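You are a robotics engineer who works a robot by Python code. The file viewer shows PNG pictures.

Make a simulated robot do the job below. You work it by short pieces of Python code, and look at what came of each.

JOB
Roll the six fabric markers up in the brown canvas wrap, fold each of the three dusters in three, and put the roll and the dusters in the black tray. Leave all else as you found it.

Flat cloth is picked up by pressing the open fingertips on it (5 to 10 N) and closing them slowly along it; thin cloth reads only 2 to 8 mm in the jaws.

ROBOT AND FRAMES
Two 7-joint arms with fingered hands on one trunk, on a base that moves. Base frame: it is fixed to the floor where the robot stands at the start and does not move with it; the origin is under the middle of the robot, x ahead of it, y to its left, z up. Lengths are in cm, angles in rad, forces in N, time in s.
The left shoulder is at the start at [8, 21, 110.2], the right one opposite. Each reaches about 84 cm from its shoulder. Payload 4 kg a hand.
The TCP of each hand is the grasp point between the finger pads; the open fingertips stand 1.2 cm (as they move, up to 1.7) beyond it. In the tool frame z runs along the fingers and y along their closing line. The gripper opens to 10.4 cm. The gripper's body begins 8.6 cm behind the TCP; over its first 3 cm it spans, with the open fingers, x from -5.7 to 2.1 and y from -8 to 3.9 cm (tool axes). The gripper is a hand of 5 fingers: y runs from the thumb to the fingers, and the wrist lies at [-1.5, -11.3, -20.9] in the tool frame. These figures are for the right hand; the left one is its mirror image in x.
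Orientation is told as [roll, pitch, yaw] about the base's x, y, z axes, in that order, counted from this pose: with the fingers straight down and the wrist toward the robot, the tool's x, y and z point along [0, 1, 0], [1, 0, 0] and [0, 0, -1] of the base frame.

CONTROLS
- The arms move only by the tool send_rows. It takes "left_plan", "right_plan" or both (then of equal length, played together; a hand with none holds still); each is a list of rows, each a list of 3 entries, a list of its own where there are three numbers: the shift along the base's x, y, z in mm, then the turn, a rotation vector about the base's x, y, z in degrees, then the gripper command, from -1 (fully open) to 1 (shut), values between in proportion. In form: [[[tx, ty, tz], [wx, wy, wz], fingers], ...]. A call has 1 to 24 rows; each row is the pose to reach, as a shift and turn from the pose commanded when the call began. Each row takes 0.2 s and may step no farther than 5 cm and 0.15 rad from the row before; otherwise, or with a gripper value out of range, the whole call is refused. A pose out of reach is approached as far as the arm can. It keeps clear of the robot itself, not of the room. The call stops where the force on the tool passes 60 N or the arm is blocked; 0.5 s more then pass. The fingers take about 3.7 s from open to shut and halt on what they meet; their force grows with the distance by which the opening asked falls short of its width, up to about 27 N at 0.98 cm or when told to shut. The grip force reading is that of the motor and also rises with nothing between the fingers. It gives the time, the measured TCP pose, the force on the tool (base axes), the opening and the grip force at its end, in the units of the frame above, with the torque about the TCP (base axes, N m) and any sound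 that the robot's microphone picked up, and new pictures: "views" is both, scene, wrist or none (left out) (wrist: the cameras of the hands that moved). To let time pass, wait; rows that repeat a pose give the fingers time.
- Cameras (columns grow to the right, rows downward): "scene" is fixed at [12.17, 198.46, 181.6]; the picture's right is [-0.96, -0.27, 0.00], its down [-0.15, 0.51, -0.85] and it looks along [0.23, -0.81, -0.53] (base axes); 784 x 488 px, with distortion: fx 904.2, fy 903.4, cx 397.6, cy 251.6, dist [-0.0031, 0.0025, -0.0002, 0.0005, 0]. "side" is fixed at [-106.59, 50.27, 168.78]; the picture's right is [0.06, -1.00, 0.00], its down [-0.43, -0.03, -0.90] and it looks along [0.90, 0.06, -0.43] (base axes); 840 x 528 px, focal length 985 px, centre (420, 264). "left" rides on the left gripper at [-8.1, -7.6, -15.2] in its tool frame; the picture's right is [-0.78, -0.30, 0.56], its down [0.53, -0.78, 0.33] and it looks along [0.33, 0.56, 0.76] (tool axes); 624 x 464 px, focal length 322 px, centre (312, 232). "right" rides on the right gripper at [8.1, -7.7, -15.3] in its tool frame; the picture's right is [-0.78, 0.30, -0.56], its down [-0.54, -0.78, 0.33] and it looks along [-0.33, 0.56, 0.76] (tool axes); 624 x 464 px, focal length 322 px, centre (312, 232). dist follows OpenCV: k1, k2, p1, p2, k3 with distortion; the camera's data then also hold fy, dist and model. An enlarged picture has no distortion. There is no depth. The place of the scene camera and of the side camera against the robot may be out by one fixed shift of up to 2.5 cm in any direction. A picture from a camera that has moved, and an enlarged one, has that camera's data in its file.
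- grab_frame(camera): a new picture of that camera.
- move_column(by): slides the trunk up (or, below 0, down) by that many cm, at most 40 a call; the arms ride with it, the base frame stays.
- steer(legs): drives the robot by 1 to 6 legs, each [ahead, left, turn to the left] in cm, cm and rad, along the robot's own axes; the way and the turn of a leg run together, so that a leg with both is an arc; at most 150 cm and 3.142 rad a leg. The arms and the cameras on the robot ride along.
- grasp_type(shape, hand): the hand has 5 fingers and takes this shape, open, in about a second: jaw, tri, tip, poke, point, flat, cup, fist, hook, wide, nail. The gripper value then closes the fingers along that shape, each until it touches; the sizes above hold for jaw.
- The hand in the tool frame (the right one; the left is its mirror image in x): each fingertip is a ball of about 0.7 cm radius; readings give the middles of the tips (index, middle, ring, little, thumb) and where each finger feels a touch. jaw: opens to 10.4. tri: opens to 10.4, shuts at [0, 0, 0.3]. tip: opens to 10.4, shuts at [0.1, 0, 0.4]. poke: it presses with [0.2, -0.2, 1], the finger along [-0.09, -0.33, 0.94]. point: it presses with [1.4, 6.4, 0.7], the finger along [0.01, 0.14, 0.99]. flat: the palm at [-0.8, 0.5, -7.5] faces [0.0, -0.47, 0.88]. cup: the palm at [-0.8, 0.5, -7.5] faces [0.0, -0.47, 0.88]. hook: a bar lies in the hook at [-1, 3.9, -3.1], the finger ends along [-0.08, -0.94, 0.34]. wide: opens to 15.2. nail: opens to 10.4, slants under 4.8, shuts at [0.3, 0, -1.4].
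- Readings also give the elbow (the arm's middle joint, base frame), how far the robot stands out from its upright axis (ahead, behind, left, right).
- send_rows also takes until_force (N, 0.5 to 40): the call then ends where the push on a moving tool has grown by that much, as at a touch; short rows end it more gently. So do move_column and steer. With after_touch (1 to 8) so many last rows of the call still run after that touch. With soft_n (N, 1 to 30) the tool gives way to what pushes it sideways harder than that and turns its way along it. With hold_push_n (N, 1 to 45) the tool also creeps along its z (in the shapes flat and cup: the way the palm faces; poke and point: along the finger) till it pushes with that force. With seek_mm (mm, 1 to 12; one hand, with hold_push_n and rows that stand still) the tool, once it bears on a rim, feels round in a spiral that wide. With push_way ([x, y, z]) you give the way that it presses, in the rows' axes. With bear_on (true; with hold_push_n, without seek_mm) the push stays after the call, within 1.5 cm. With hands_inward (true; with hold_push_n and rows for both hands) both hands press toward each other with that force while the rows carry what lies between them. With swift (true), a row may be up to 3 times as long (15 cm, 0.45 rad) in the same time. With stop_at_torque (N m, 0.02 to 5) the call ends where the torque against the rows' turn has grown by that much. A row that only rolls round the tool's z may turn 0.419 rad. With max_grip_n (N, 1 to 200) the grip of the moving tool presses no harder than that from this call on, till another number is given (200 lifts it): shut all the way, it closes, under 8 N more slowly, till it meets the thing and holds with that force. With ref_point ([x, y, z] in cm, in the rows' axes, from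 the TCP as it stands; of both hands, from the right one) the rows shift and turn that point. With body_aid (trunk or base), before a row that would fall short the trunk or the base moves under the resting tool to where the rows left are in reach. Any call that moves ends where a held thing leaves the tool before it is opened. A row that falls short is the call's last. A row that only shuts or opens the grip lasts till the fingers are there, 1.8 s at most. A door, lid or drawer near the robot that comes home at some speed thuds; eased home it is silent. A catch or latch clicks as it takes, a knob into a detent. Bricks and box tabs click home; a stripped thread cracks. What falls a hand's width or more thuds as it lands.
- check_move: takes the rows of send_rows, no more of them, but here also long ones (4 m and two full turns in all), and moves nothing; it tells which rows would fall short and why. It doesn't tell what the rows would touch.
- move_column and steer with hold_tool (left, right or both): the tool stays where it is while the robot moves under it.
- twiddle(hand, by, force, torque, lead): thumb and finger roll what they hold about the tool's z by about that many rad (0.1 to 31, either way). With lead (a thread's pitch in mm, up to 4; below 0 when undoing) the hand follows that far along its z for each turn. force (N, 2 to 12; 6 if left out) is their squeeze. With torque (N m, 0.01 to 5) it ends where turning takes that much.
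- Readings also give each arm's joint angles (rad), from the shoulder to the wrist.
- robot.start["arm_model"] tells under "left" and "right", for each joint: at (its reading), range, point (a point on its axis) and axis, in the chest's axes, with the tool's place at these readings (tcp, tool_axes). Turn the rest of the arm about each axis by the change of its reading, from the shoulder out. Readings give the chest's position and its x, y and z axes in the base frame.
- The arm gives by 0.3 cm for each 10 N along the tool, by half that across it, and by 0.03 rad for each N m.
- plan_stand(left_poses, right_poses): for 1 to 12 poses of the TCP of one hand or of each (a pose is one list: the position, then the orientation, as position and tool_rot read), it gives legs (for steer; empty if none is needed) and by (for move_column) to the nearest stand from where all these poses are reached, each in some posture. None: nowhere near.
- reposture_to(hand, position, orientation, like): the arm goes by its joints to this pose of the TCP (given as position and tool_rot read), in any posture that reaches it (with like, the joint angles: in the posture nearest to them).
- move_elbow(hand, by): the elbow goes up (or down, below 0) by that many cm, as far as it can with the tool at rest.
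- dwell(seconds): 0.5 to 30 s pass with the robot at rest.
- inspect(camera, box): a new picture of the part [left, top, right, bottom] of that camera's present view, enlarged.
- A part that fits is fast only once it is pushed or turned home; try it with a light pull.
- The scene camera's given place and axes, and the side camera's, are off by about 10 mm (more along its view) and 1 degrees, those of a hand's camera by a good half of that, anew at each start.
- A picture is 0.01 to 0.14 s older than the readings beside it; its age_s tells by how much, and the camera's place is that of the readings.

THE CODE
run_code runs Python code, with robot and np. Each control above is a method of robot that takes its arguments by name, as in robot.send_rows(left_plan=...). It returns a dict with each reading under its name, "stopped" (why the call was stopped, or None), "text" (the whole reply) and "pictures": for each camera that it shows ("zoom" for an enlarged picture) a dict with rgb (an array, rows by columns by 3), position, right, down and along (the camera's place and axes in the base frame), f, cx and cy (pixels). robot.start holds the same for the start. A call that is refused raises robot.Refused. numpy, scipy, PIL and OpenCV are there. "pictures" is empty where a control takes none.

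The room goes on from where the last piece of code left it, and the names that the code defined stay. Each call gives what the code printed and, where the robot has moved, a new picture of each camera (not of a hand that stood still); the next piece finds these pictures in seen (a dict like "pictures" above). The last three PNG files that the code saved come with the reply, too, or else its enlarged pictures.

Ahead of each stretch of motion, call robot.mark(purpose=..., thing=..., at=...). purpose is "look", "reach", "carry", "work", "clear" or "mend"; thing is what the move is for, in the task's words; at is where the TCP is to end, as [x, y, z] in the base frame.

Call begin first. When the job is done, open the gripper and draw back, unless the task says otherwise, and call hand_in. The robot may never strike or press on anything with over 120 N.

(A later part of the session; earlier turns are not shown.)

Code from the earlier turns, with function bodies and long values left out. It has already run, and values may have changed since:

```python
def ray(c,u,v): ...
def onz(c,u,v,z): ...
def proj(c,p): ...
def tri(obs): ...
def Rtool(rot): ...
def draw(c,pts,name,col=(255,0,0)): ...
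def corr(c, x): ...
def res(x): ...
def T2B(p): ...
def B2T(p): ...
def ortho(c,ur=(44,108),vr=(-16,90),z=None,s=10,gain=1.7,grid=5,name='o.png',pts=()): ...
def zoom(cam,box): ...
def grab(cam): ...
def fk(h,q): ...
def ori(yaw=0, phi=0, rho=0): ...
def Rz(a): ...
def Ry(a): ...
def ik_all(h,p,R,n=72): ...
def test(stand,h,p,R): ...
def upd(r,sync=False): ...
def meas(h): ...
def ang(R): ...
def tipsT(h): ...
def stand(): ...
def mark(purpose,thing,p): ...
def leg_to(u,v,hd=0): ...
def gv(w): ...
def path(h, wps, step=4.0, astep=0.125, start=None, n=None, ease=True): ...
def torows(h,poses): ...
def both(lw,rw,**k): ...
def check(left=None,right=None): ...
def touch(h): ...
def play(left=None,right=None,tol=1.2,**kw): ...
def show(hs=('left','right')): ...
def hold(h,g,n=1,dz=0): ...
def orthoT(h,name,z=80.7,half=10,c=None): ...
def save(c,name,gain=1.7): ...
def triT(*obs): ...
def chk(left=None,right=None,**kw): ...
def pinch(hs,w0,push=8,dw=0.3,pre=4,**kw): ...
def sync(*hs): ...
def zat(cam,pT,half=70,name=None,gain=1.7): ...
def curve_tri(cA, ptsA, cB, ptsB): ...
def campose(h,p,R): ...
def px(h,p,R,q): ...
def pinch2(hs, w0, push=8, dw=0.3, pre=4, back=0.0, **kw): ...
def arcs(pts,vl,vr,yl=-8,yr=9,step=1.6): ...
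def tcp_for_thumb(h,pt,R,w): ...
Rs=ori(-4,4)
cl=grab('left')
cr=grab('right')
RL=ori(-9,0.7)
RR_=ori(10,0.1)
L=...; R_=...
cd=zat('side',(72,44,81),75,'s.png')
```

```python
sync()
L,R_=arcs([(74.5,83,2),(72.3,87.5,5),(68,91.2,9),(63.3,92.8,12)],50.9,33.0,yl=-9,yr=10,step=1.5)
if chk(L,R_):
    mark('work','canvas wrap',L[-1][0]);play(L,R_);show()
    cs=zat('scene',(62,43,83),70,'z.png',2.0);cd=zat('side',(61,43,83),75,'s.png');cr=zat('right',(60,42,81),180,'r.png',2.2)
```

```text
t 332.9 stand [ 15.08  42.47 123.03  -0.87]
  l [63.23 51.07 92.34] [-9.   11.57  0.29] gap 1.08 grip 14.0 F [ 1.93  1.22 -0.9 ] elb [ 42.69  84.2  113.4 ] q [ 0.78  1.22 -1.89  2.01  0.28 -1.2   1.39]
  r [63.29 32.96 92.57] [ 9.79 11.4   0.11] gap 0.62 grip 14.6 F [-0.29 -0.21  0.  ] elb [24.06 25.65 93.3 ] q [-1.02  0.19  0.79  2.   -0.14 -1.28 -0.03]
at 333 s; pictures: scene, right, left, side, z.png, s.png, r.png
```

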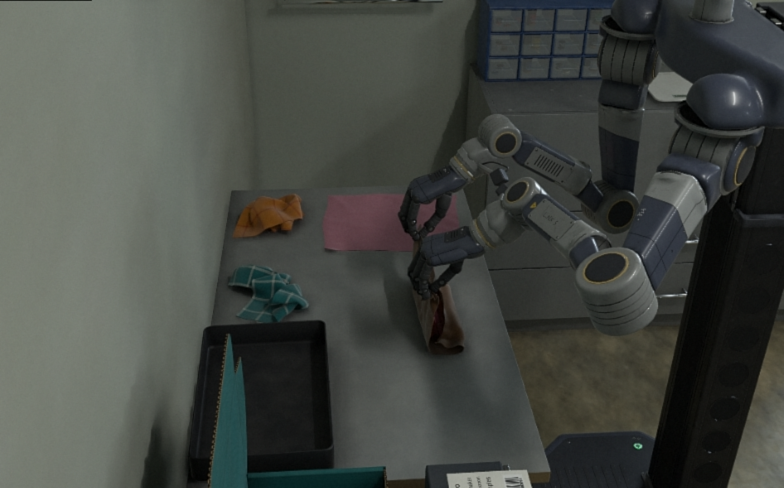

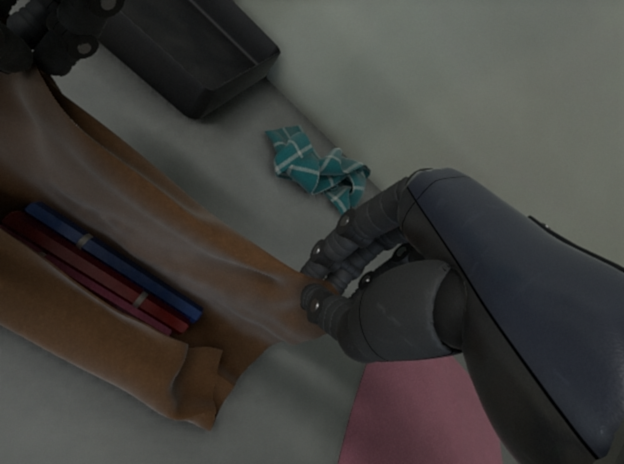

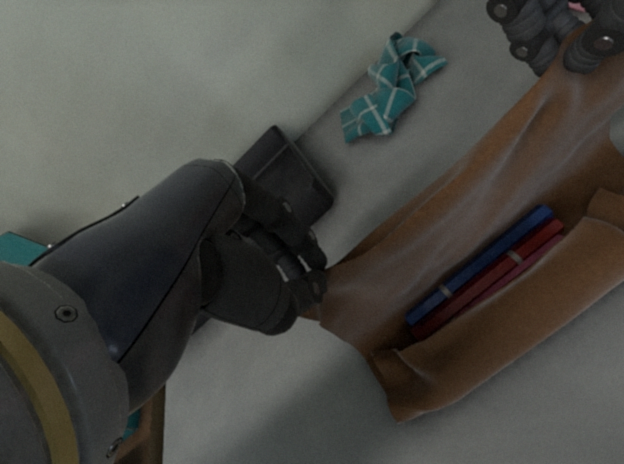

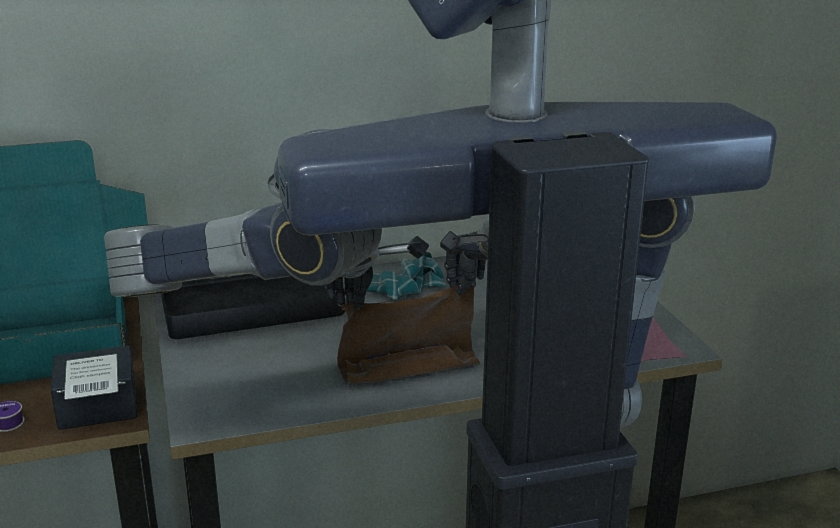

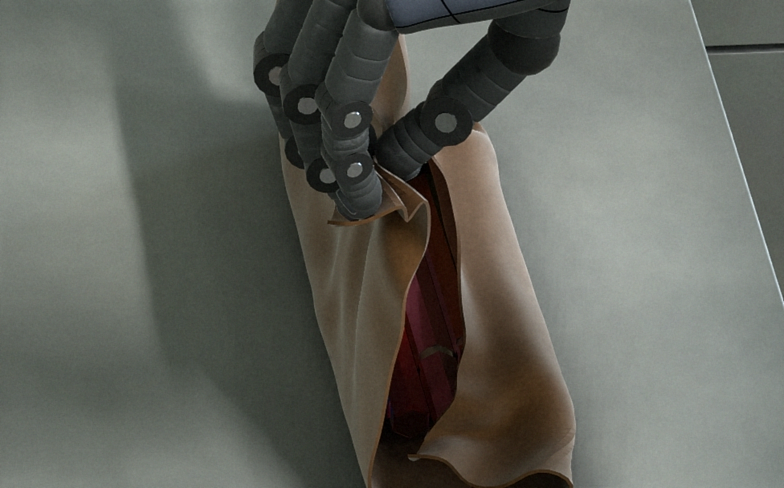

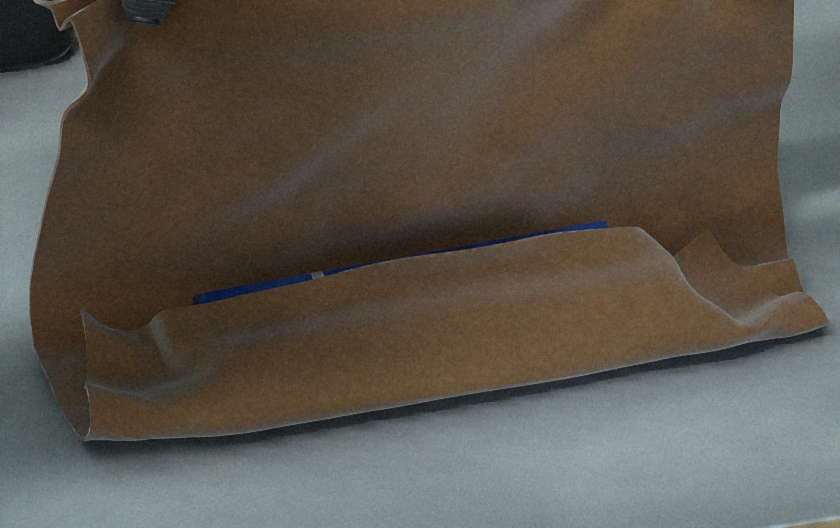

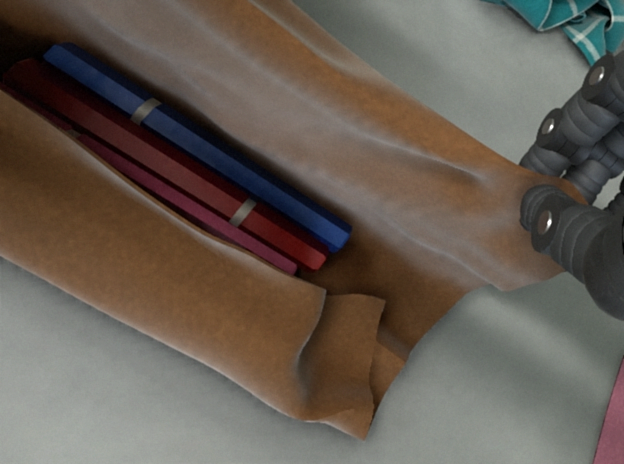

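```python
L,R_=arcs([(62.3,94.3,13),(61.3,95.6,14)],50.9,33.0,yl=-9,yr=10,step=0.7)
if chk(L,R_):
    mark('work','canvas wrap',L[-1][0]);play(L,R_);show()
    cs=zat('scene',(61,45,83),70,'z.png',2.0);cd=zat('side',(61,43,83),75,'s.png');cr=zat('right',(60,42,81),150,'r.png',2.4)
```

```text
t 334.8 stand [ 15.08  42.47 123.17  -0.87]
  l [61.19 51.02 95.14] [-9.   13.52  0.23] gap 1.08 grip 13.7 F [ 0.96  1.78 -2.8 ] elb [ 42.35  84.75 114.2 ] q [ 0.8   1.25 -1.87  2.13  0.26 -1.28  1.42]
  r [61.25 32.96 95.32] [ 9.79 13.41 -0.11] gap 0.62 grip 14.0 F [-0.09  0.03 -0.8 ] elb [23.37 24.62 93.3 ] q [-1.05  0.15  0.76  2.12 -0.15 -1.34  0.02]
at 335 s; pictures: scene, right, left, side, z.png, s.png, r.png
```

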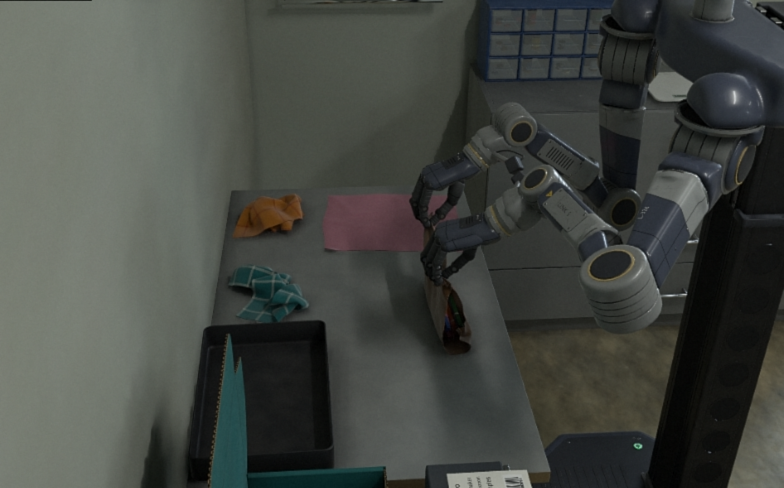

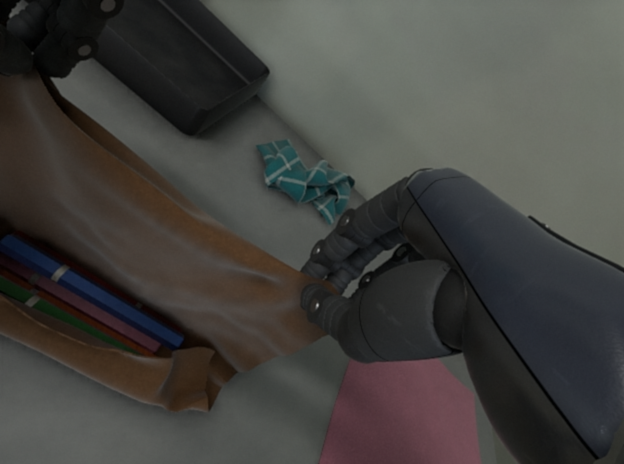

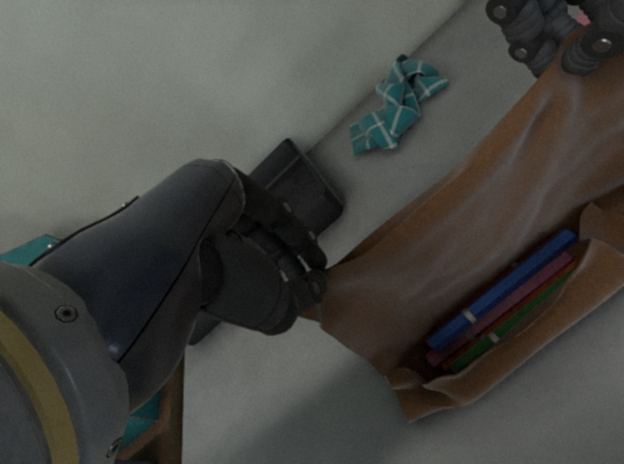

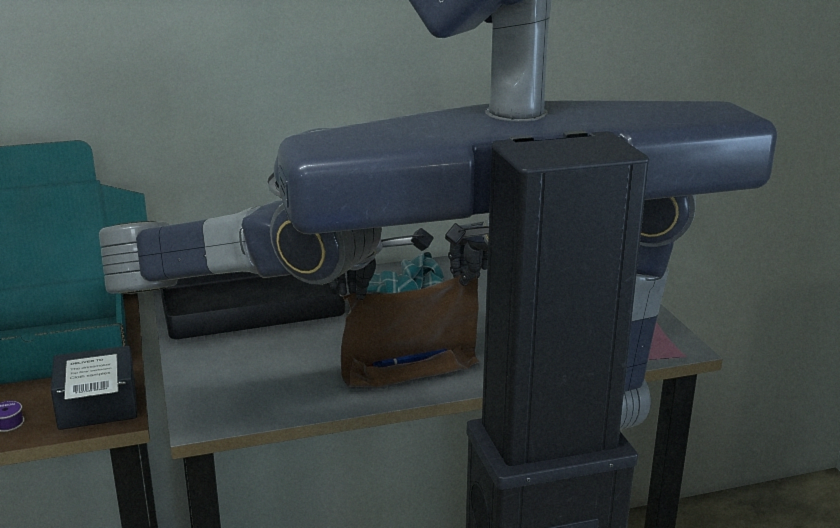

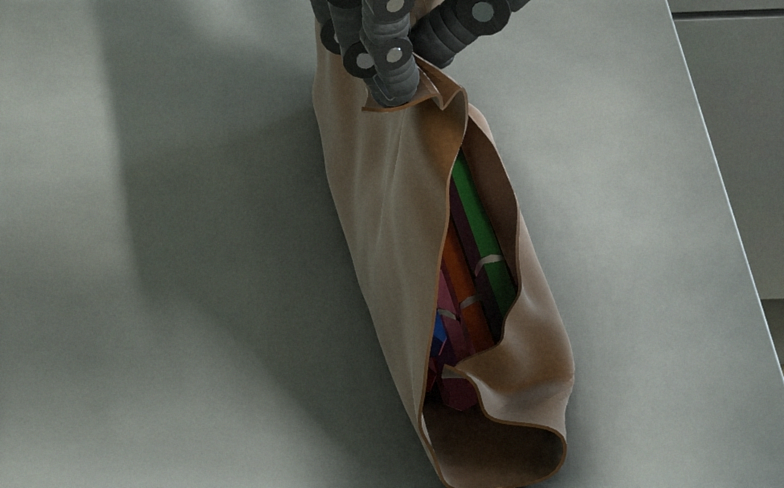

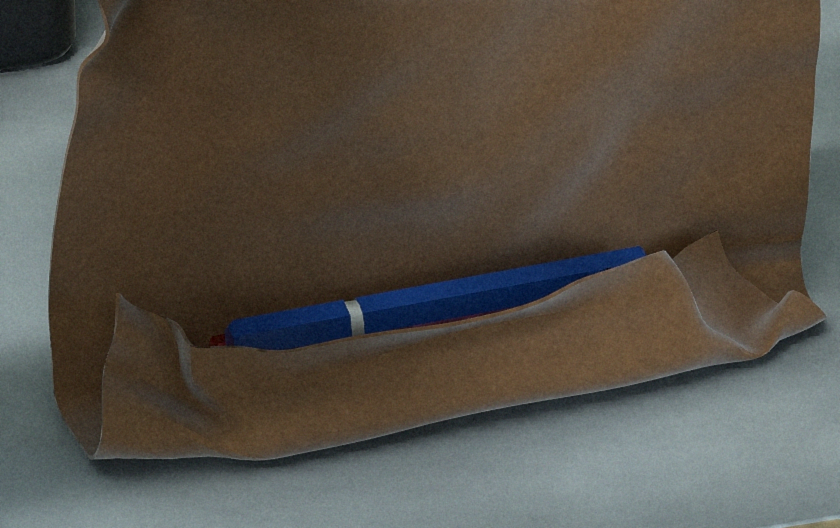

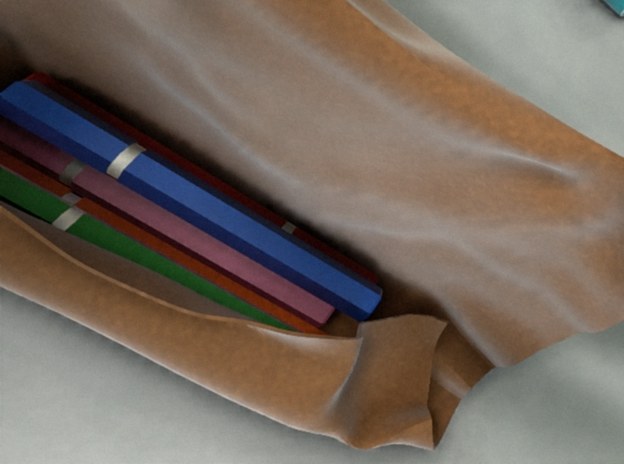

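```python
L,R_=arcs([(64,94,13),(70,90.5,12),(74.3,85.5,8),(76.0,82.0,4)],50.9,33.0,yl=-9,yr=10,step=1.6)
pl,Rl,_=L[-1];pr,Rr,_=R_[-1]
for w,du,dz in [(1.4,0,0),(2.0,0,0.1),(2.4,-0.1,0.8),(2.6,-0.5,2.0)]:
    L.append((pl+[du,0,dz],Rl,gv(w)));R_.append((pr+[du,0,dz],Rr,gv(w)))
L2,R2=both([((70,51.5,87),ori(-9,3),gv(3)),((60,52,87.5),ori(-9,3),gv(3.4))],[((70,33.5,87),ori(10,3),gv(3)),((60,33.7,87.5),ori(10,3),gv(3.4))],step=3)
L2=path('left',[((70,51.5,87),ori(-9,3),gv(3)),((60,52,87.5),ori(-9,3),gv(3.4))],start=L[-1],n=7)
R2=path('right',[((70,33.5,87),ori(10,3),gv(3)),((60,33.7,87.5),ori(10,3),gv(3.4))],start=R_[-1],n=7)
if chk(L+L2,R_+R2):
    mark('mend','canvas wrap',L2[-1][0]);play(L,R_) and play(L2,R2);show()
    cs=zat('scene',(65,43,82),90,'z.png',2.0);cl=grab('left');cr=grab('right');save(cl,'l.png',2.2);save(cr,'r.png',2.2)
```

```text
t 341.7 stand [ 15.08  42.47 123.04  -0.87]
  l [59.85 52.11 87.07] [-9.17  2.81  0.11] gap 3.29 grip 0.0 F [ 2.36  1.81 -1.3 ] elb [ 41.84  84.51 112.6 ] q [ 0.81  1.19 -1.99  1.97  0.34 -1.15  1.38]
  r [59.99 33.69 87.19] [10.02  2.69  0.  ] gap 3.31 grip 0.1 F [ 0.73 -1.22  1.3 ] elb [22.48 23.34 93.1 ] q [-1.1   0.11  0.8   1.94 -0.14 -1.32  0.08]
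at 342 s; pictures: scene, right, left, side, z.png, l.png, r.png
```

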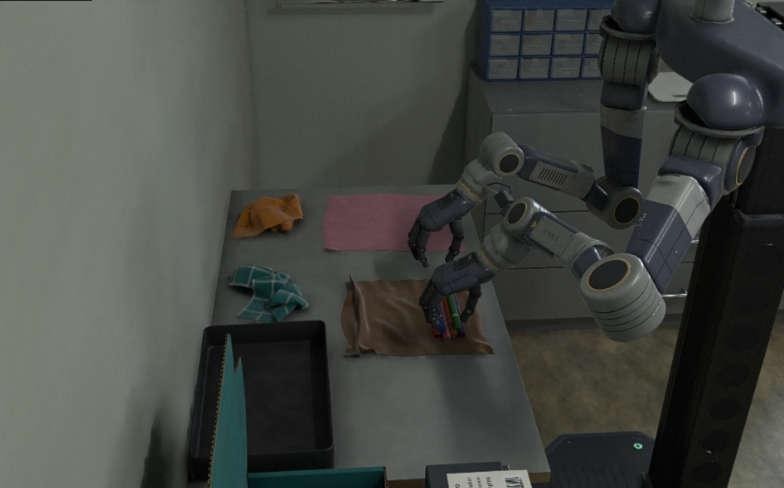

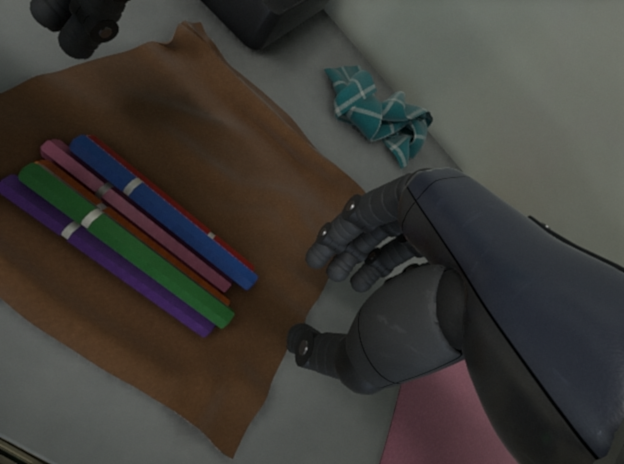

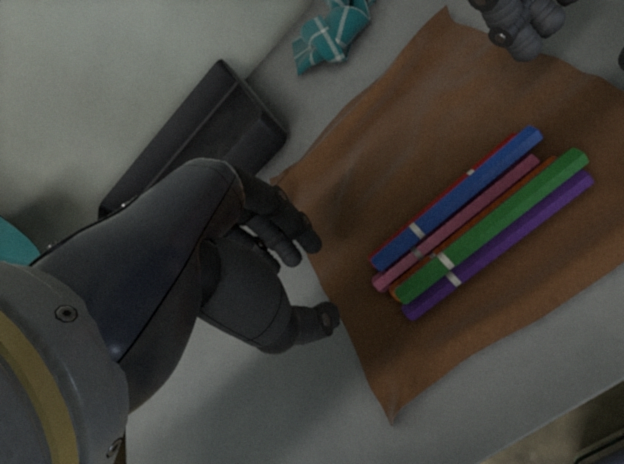

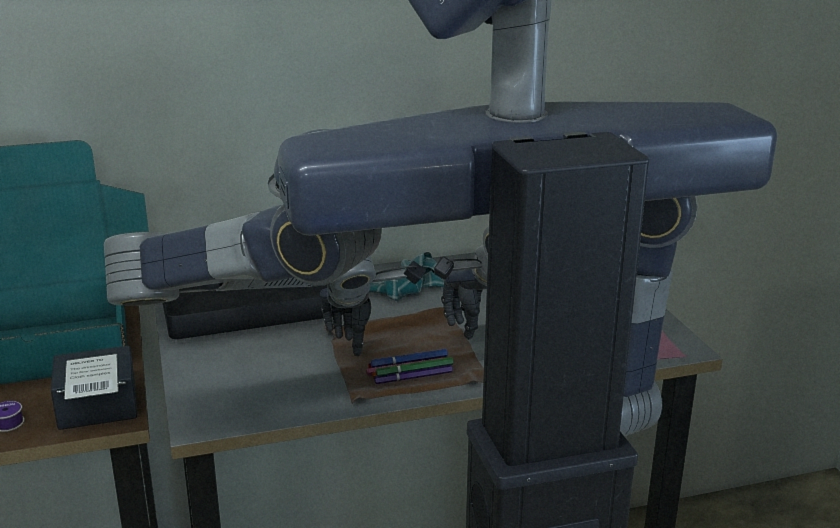

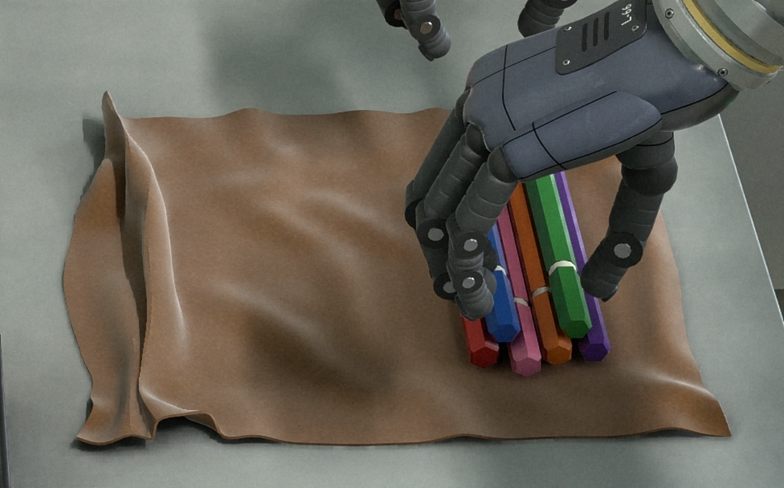

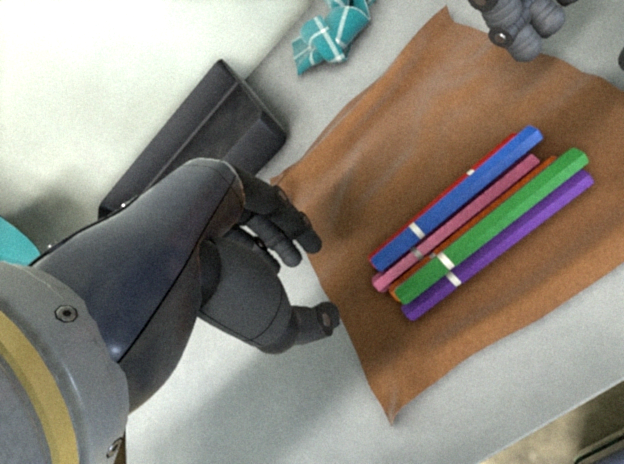

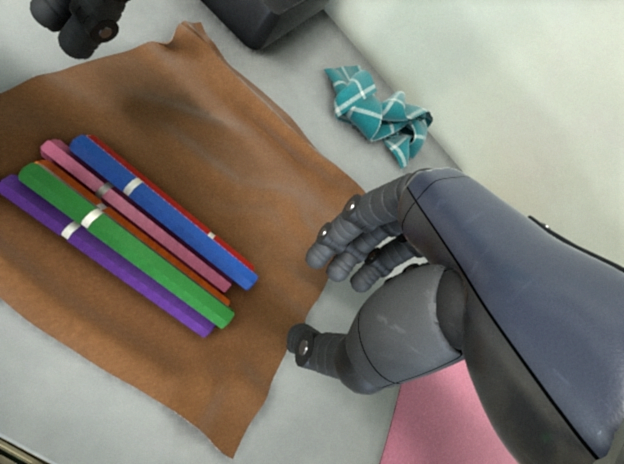

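```python
ortho(cl,ur=(47,69),vr=(28,58),z=80.4,s=26,grid=2,gain=2.2,name='l.png',pts=tipsT('left')[[0,1,4]]);
ortho(cr,ur=(47,69),vr=(26,56),z=80.4,s=26,grid=2,gain=2.2,name='r.png',pts=tipsT('right')[[0,1,4]]);
ortho(cs,ur=(47,85),vr=(26,58),z=80.4,s=20,grid=2,gain=2.0,name='o.png');
```

```text
at 342 s; pictures: l.png, r.png, o.png
```

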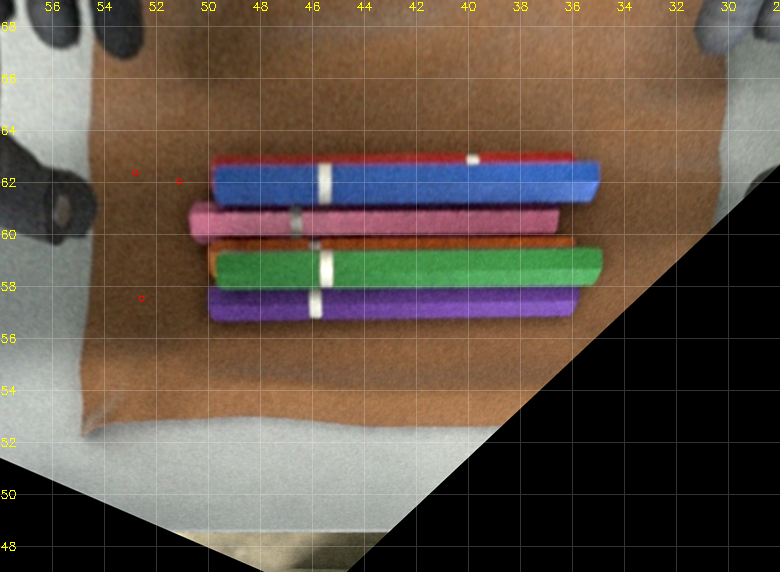

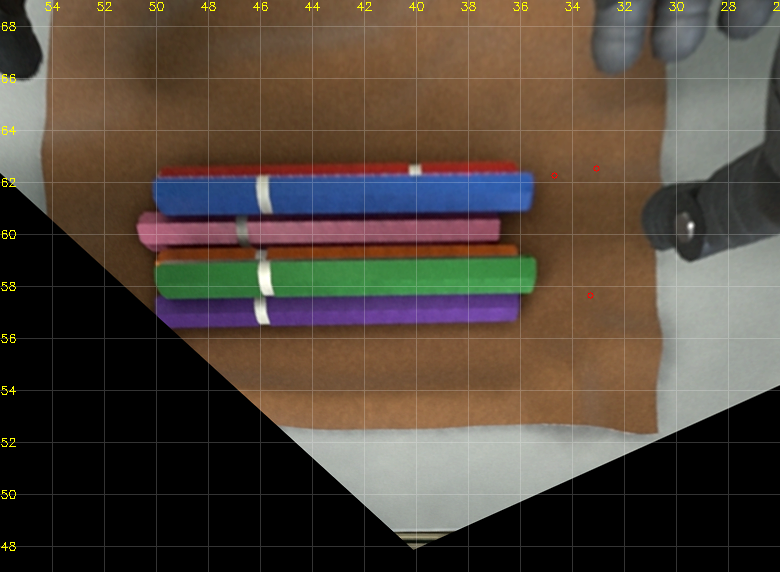

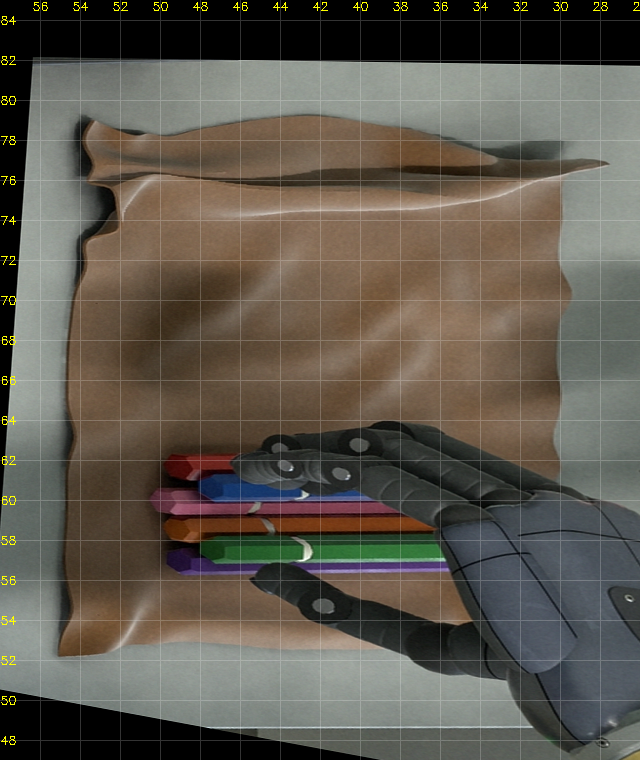

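```python
sync()
RL=ori(-8,0.7);RR_=ori(9,0.1)
L,R_=both([((55.3,52.3,84.5),RL,gv(4.4)),((54.9,52.4,81.5),RL,gv(4.4))],[((55.3,33.6,84.5),RR_,gv(4.4)),((54.9,33.5,81.5),RR_,gv(4.4))],step=1.5)
if chk(L,R_):
    mark('work','canvas wrap',L[-1][0]);play(L,R_)
    pinch2(['left','right'],4.4,push=6,back=0.3,max_grip_n=14);show()
cs=zat('scene',(58,43,82),70,'z.png',2.2);cl=grab('left');cr=grab('right');save(cl,'l.png',2.2);save(cr,'r.png',2.2)
```

```text
> ['left_mean force: [3.05, 0.26, 6.16]', 'right_mean force: [2.78, -0.67, 5.49]']
t 350.2 stand [ 15.08  42.47 123.05  -0.87]
  l [54.47 52.37 81.14] [-7.97  1.09 -0.  ] gap 0.87 grip 14.0 F [2.6  0.12 7.3 ] elb [ 39.6   84.47 109.2 ] q [ 0.88  1.05 -2.22  1.97  0.11 -1.16  1.52]
  r [54.27 33.37 81.2 ] [8.99 0.11 0.17] gap 1.03 grip 14.0 F [ 2.75 -1.21  5.1 ] elb [18.75 14.49 94.  ] q [-1.18 -0.21  0.64  1.95 -0.13 -1.18  0.43]
at 350 s; pictures: scene, right, left, side, z.png, l.png, r.png
```

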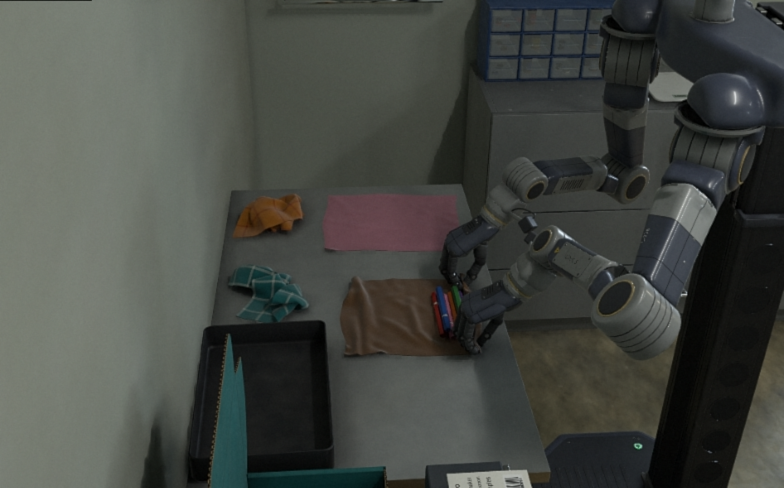

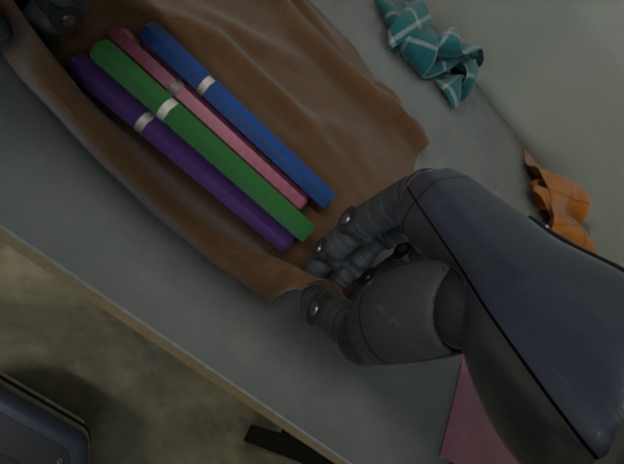

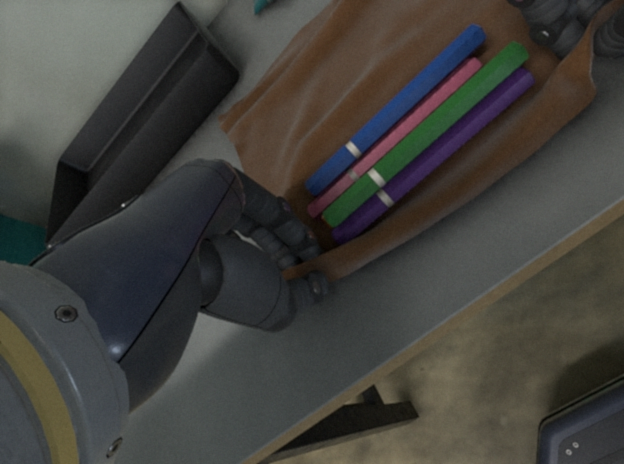

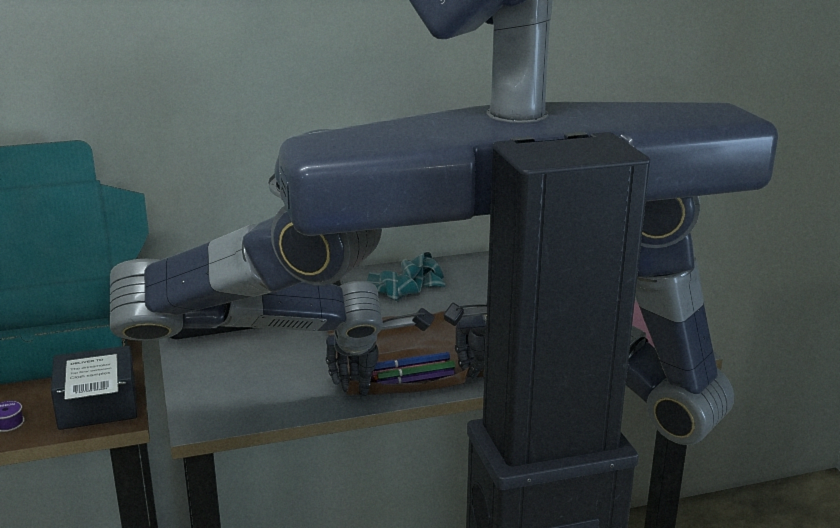

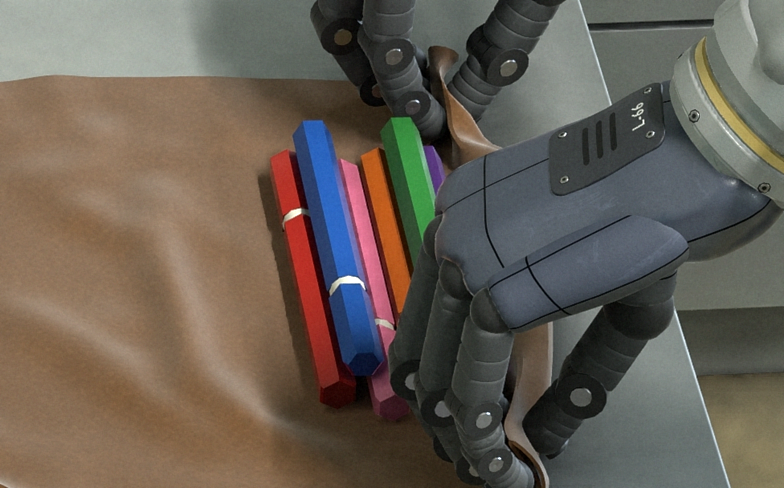

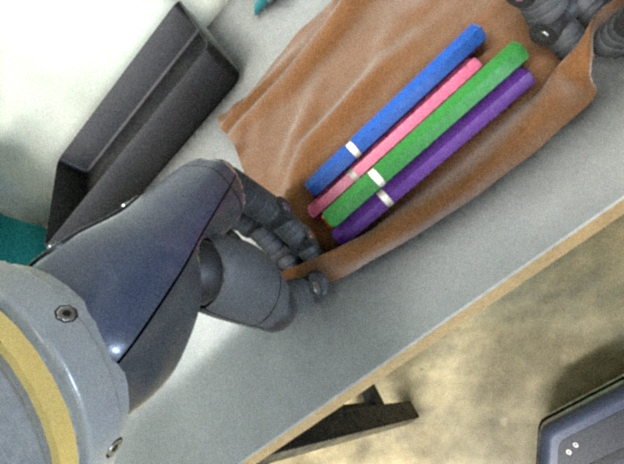

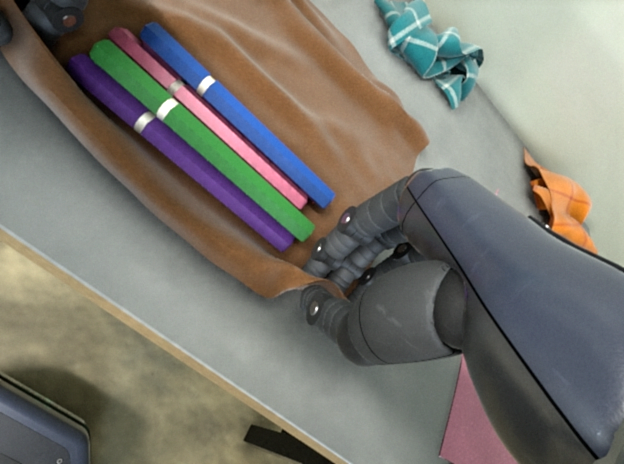

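```python
sync()
L,R_=arcs([(54.6,82.8,1),(56.2,85.0,2),(59.5,86.0,3),(63.0,86.0,4)],52.4,33.4,yl=-8,yr=9,step=0.9)
if chk(L,R_):
    mark('work','canvas wrap',L[-1][0]);play(L,R_);show()
cs=zat('scene',(63,43,82),70,'z.png',2.2);cl=grab('left');cd=zat('side',(62,43,83),70,'s.png');save(cl,'l.png',2.2)
```

```text
t 353.5 stand [ 15.08  42.47 123.03  -0.87]
  l [62.97 52.52 85.68] [-7.91  3.32  0.17] gap 0.51 grip 14.4 F [-0.92  1.29 -1.8 ] elb [ 42.56  83.83 112.5 ] q [ 0.78  1.19 -1.98  1.85  0.36 -1.08  1.37]
  r [63.04 33.37 85.8 ] [ 8.82  3.72 -0.29] gap 1.01 grip 13.9 F [-1.1   0.19  1.6 ] elb [23.73 25.02 93.2 ] q [-1.02  0.17  0.77  1.82 -0.16 -1.23  0.04]
at 354 s; pictures: scene, right, left, side, z.png, s.png, l.png
```

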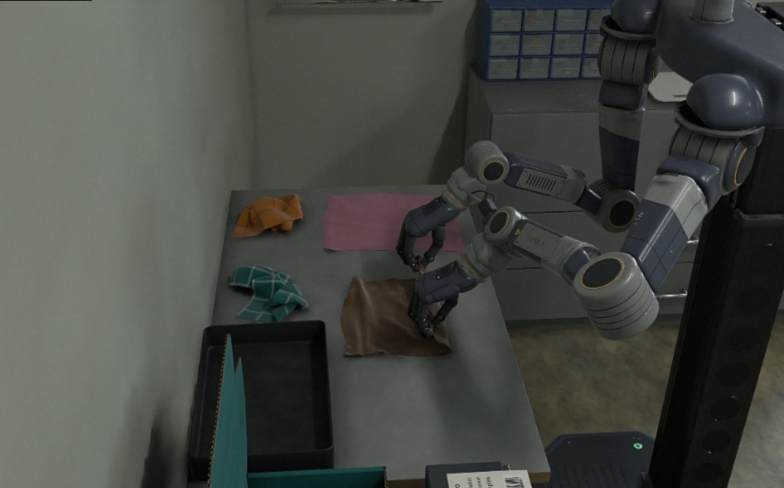

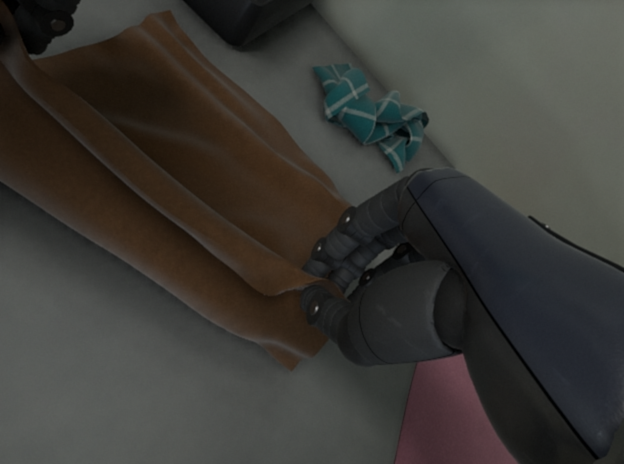

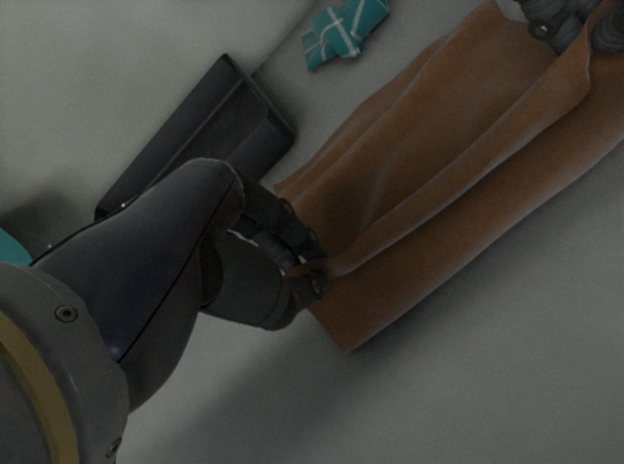

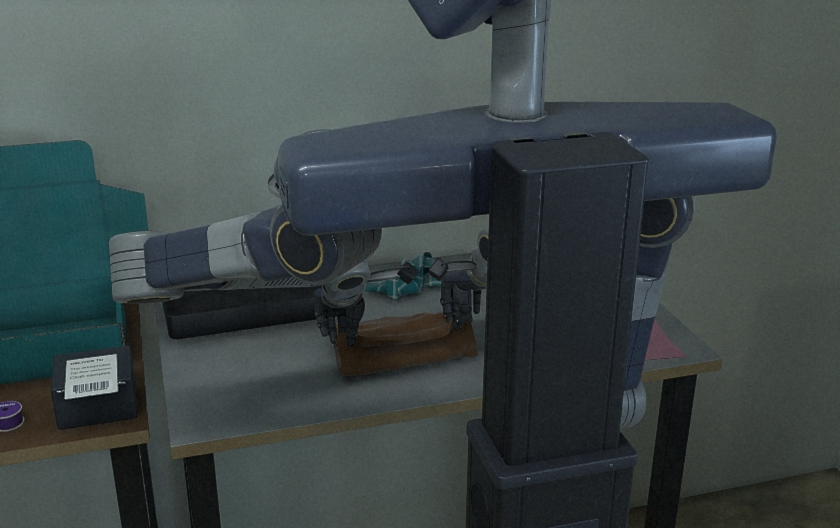

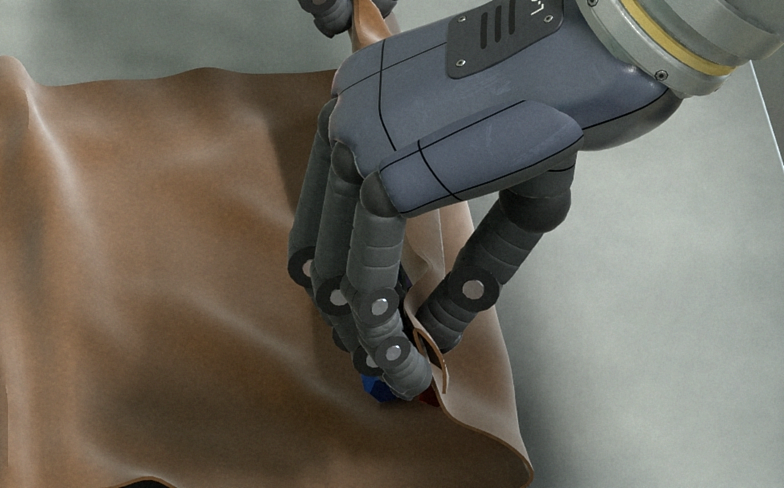

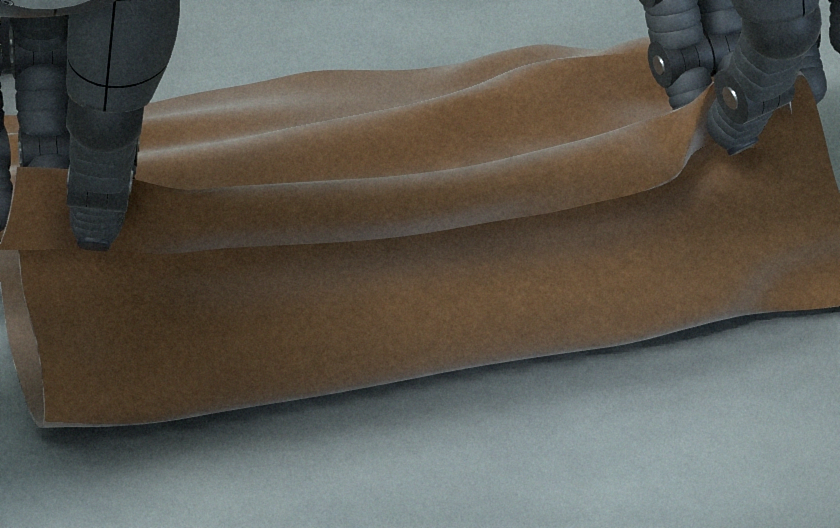

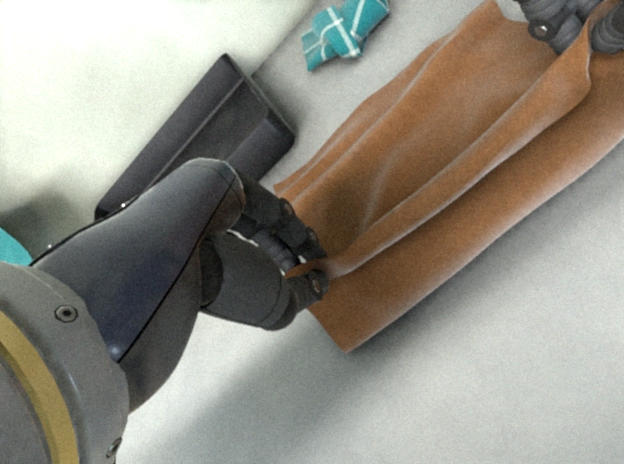

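```python
L,R_=arcs([(65.3,85.0,5),(66.8,83.0,6)],52.4,33.4,yl=-8,yr=9,step=0.8)
pl,Rl,_=L[-1];pr,Rr,_=R_[-1]
for w,du,dz in [(1.5,0.3,-0.2),(2.4,0.9,-0.5),(3.0,1.6,-0.6),(3.2,2.5,-0.4),(3.2,3.5,0.0),(3.2,4.6,0.6),(3.2,5.6,1.8),(3.2,6.2,3.5)]:
    L.append((pl+[du,0,dz],Rl,gv(w)));R_.append((pr+[du,0,dz],Rr,gv(w)))
if chk(L,R_):
    mark('work','canvas wrap',L[-1][0]);play(L,R_);show()
cs=zat('scene',(67,43,82),80,'z.png',2.2);cl=grab('left');cd=zat('side',(65,43,83),70,'s.png');save(cl,'l.png',2.2)
```

```text
t 357.3 stand [ 15.08  42.47 123.14  -0.87]
  l [72.92 52.53 86.14] [-7.91  5.61  0.17] gap 3.15 grip 0.0 F [ 0.33  1.79 -1.6 ] elb [ 45.84  81.15 114.3 ] q [ 0.62  1.25 -1.87  1.52  0.51 -0.89  1.24]
  r [73.03 33.37 86.23] [ 8.82  5.5  -0.29] gap 3.01 grip 0.1 F [ 0.67 -2.26  0.  ] elb [31.46 31.69 96.3 ] q [-0.8   0.51  0.79  1.48 -0.23 -1.11 -0.21]
at 357 s; pictures: scene, right, left, side, z.png, s.png, l.png
```

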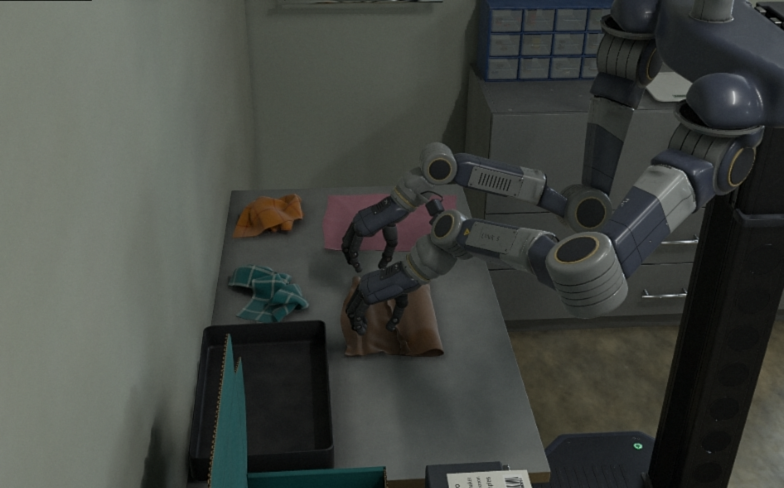

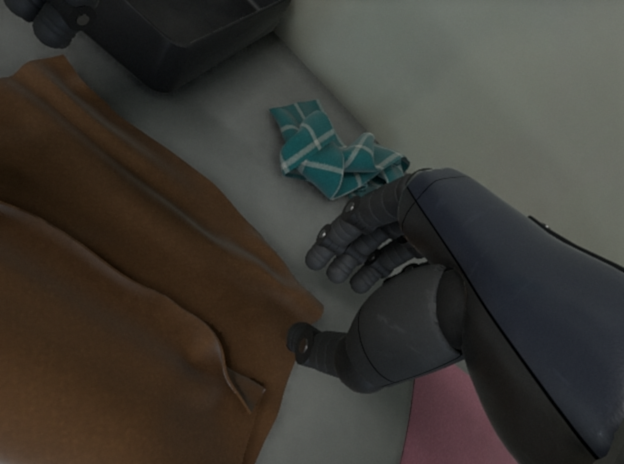

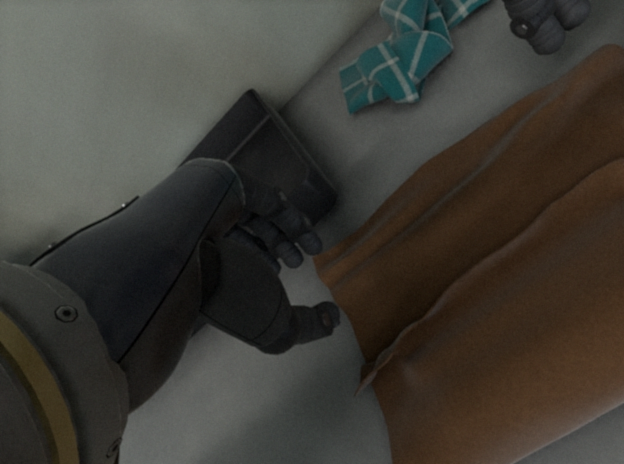

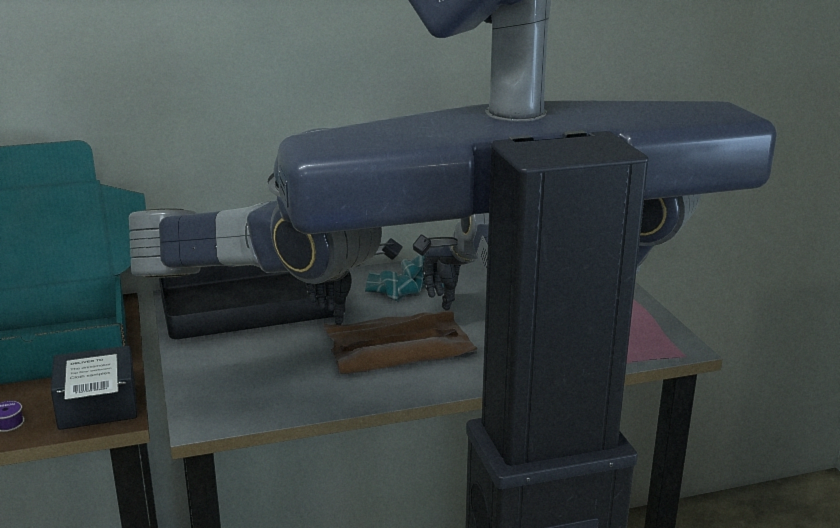

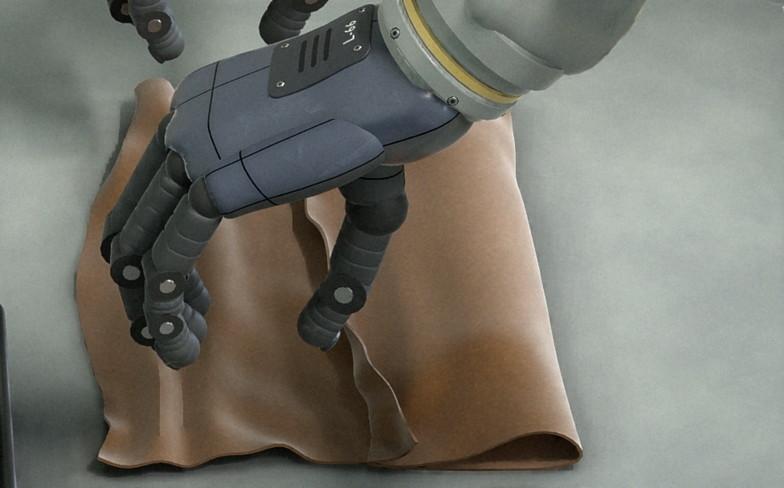

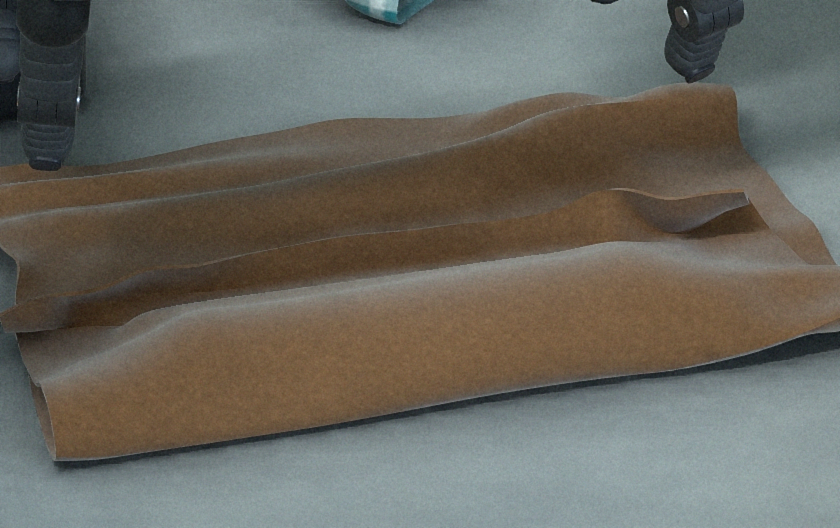

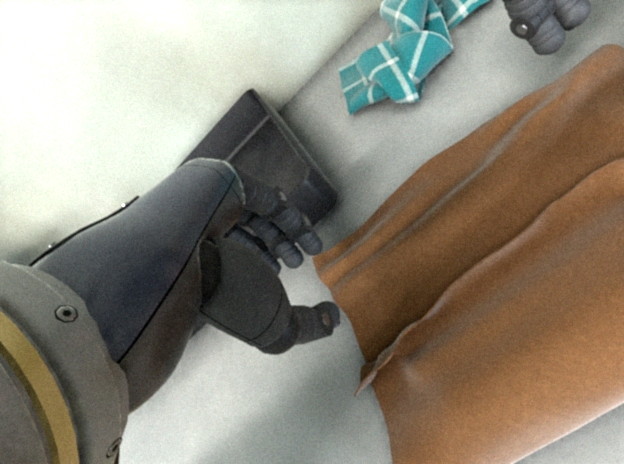

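```python
RL=ori(-8,3);RR_=ori(9,3)
L,R_=both([((66.5,52.6,85.2),RL,gv(1.0)),((65.0,52.6,82.15),RL,gv(0.5))],[((66.5,33.1,85.2),RR_,gv(1.0)),((65.0,33.1,82.15),RR_,gv(0.5))],step=1.9)
L+=path('left',[((68,52.6,81.95),RL,None),((71.5,52.6,81.95),RL,None),((72.8,52.6,83.0),RL,None),((72.8,52.6,85.0),RL,None)],start=L[-1],n=12)
R_+=path('right',[((68,33.1,81.95),RR_,None),((71.5,33.1,81.95),RR_,None),((72.8,33.1,83.0),RR_,None),((72.8,33.1,85.0),RR_,None)],start=R_[-1],n=12)
if chk(L,R_):
    mark('work','canvas wrap',L[-1][0]);play(L,R_);show()
cs=zat('scene',(67,43,82),80,'z.png',2.2);cl=grab('left');cd=zat('side',(65,43,83),70,'s.png')
ortho(cl,ur=(58,82),vr=(28,58),z=80.6,s=26,grid=2,gain=2.2,name='l.png');
```

```text
!! left off by 5.29 0.008
!! right off by 5.14 0.005
  > ['stopped in row 12 (left hand): the held thing left the tool; the commanded pose is now the measured one']
t 360.3 stand [ 15.08  42.47 123.04  -0.87]
  l [68.69 52.72 81.68] [-7.8   2.58  0.11] gap 0.46 grip 0.0 F [-0.78  0.49 -1.9 ] elb [ 44.39  81.56 111.8 ] q [ 0.67  1.16 -1.96  1.56  0.42 -0.9   1.3 ]
  r [68.8  33.05 81.78] [8.82 2.81 0.  ] gap 0.39 grip 0.1 F [ 0.3   0.53 -0.3 ] elb [27.5  29.29 94.5 ] q [-0.91  0.36  0.84  1.53 -0.18 -1.07 -0.14]
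at 360 s; pictures: scene, right, left, side, z.png, s.png, l.png
```

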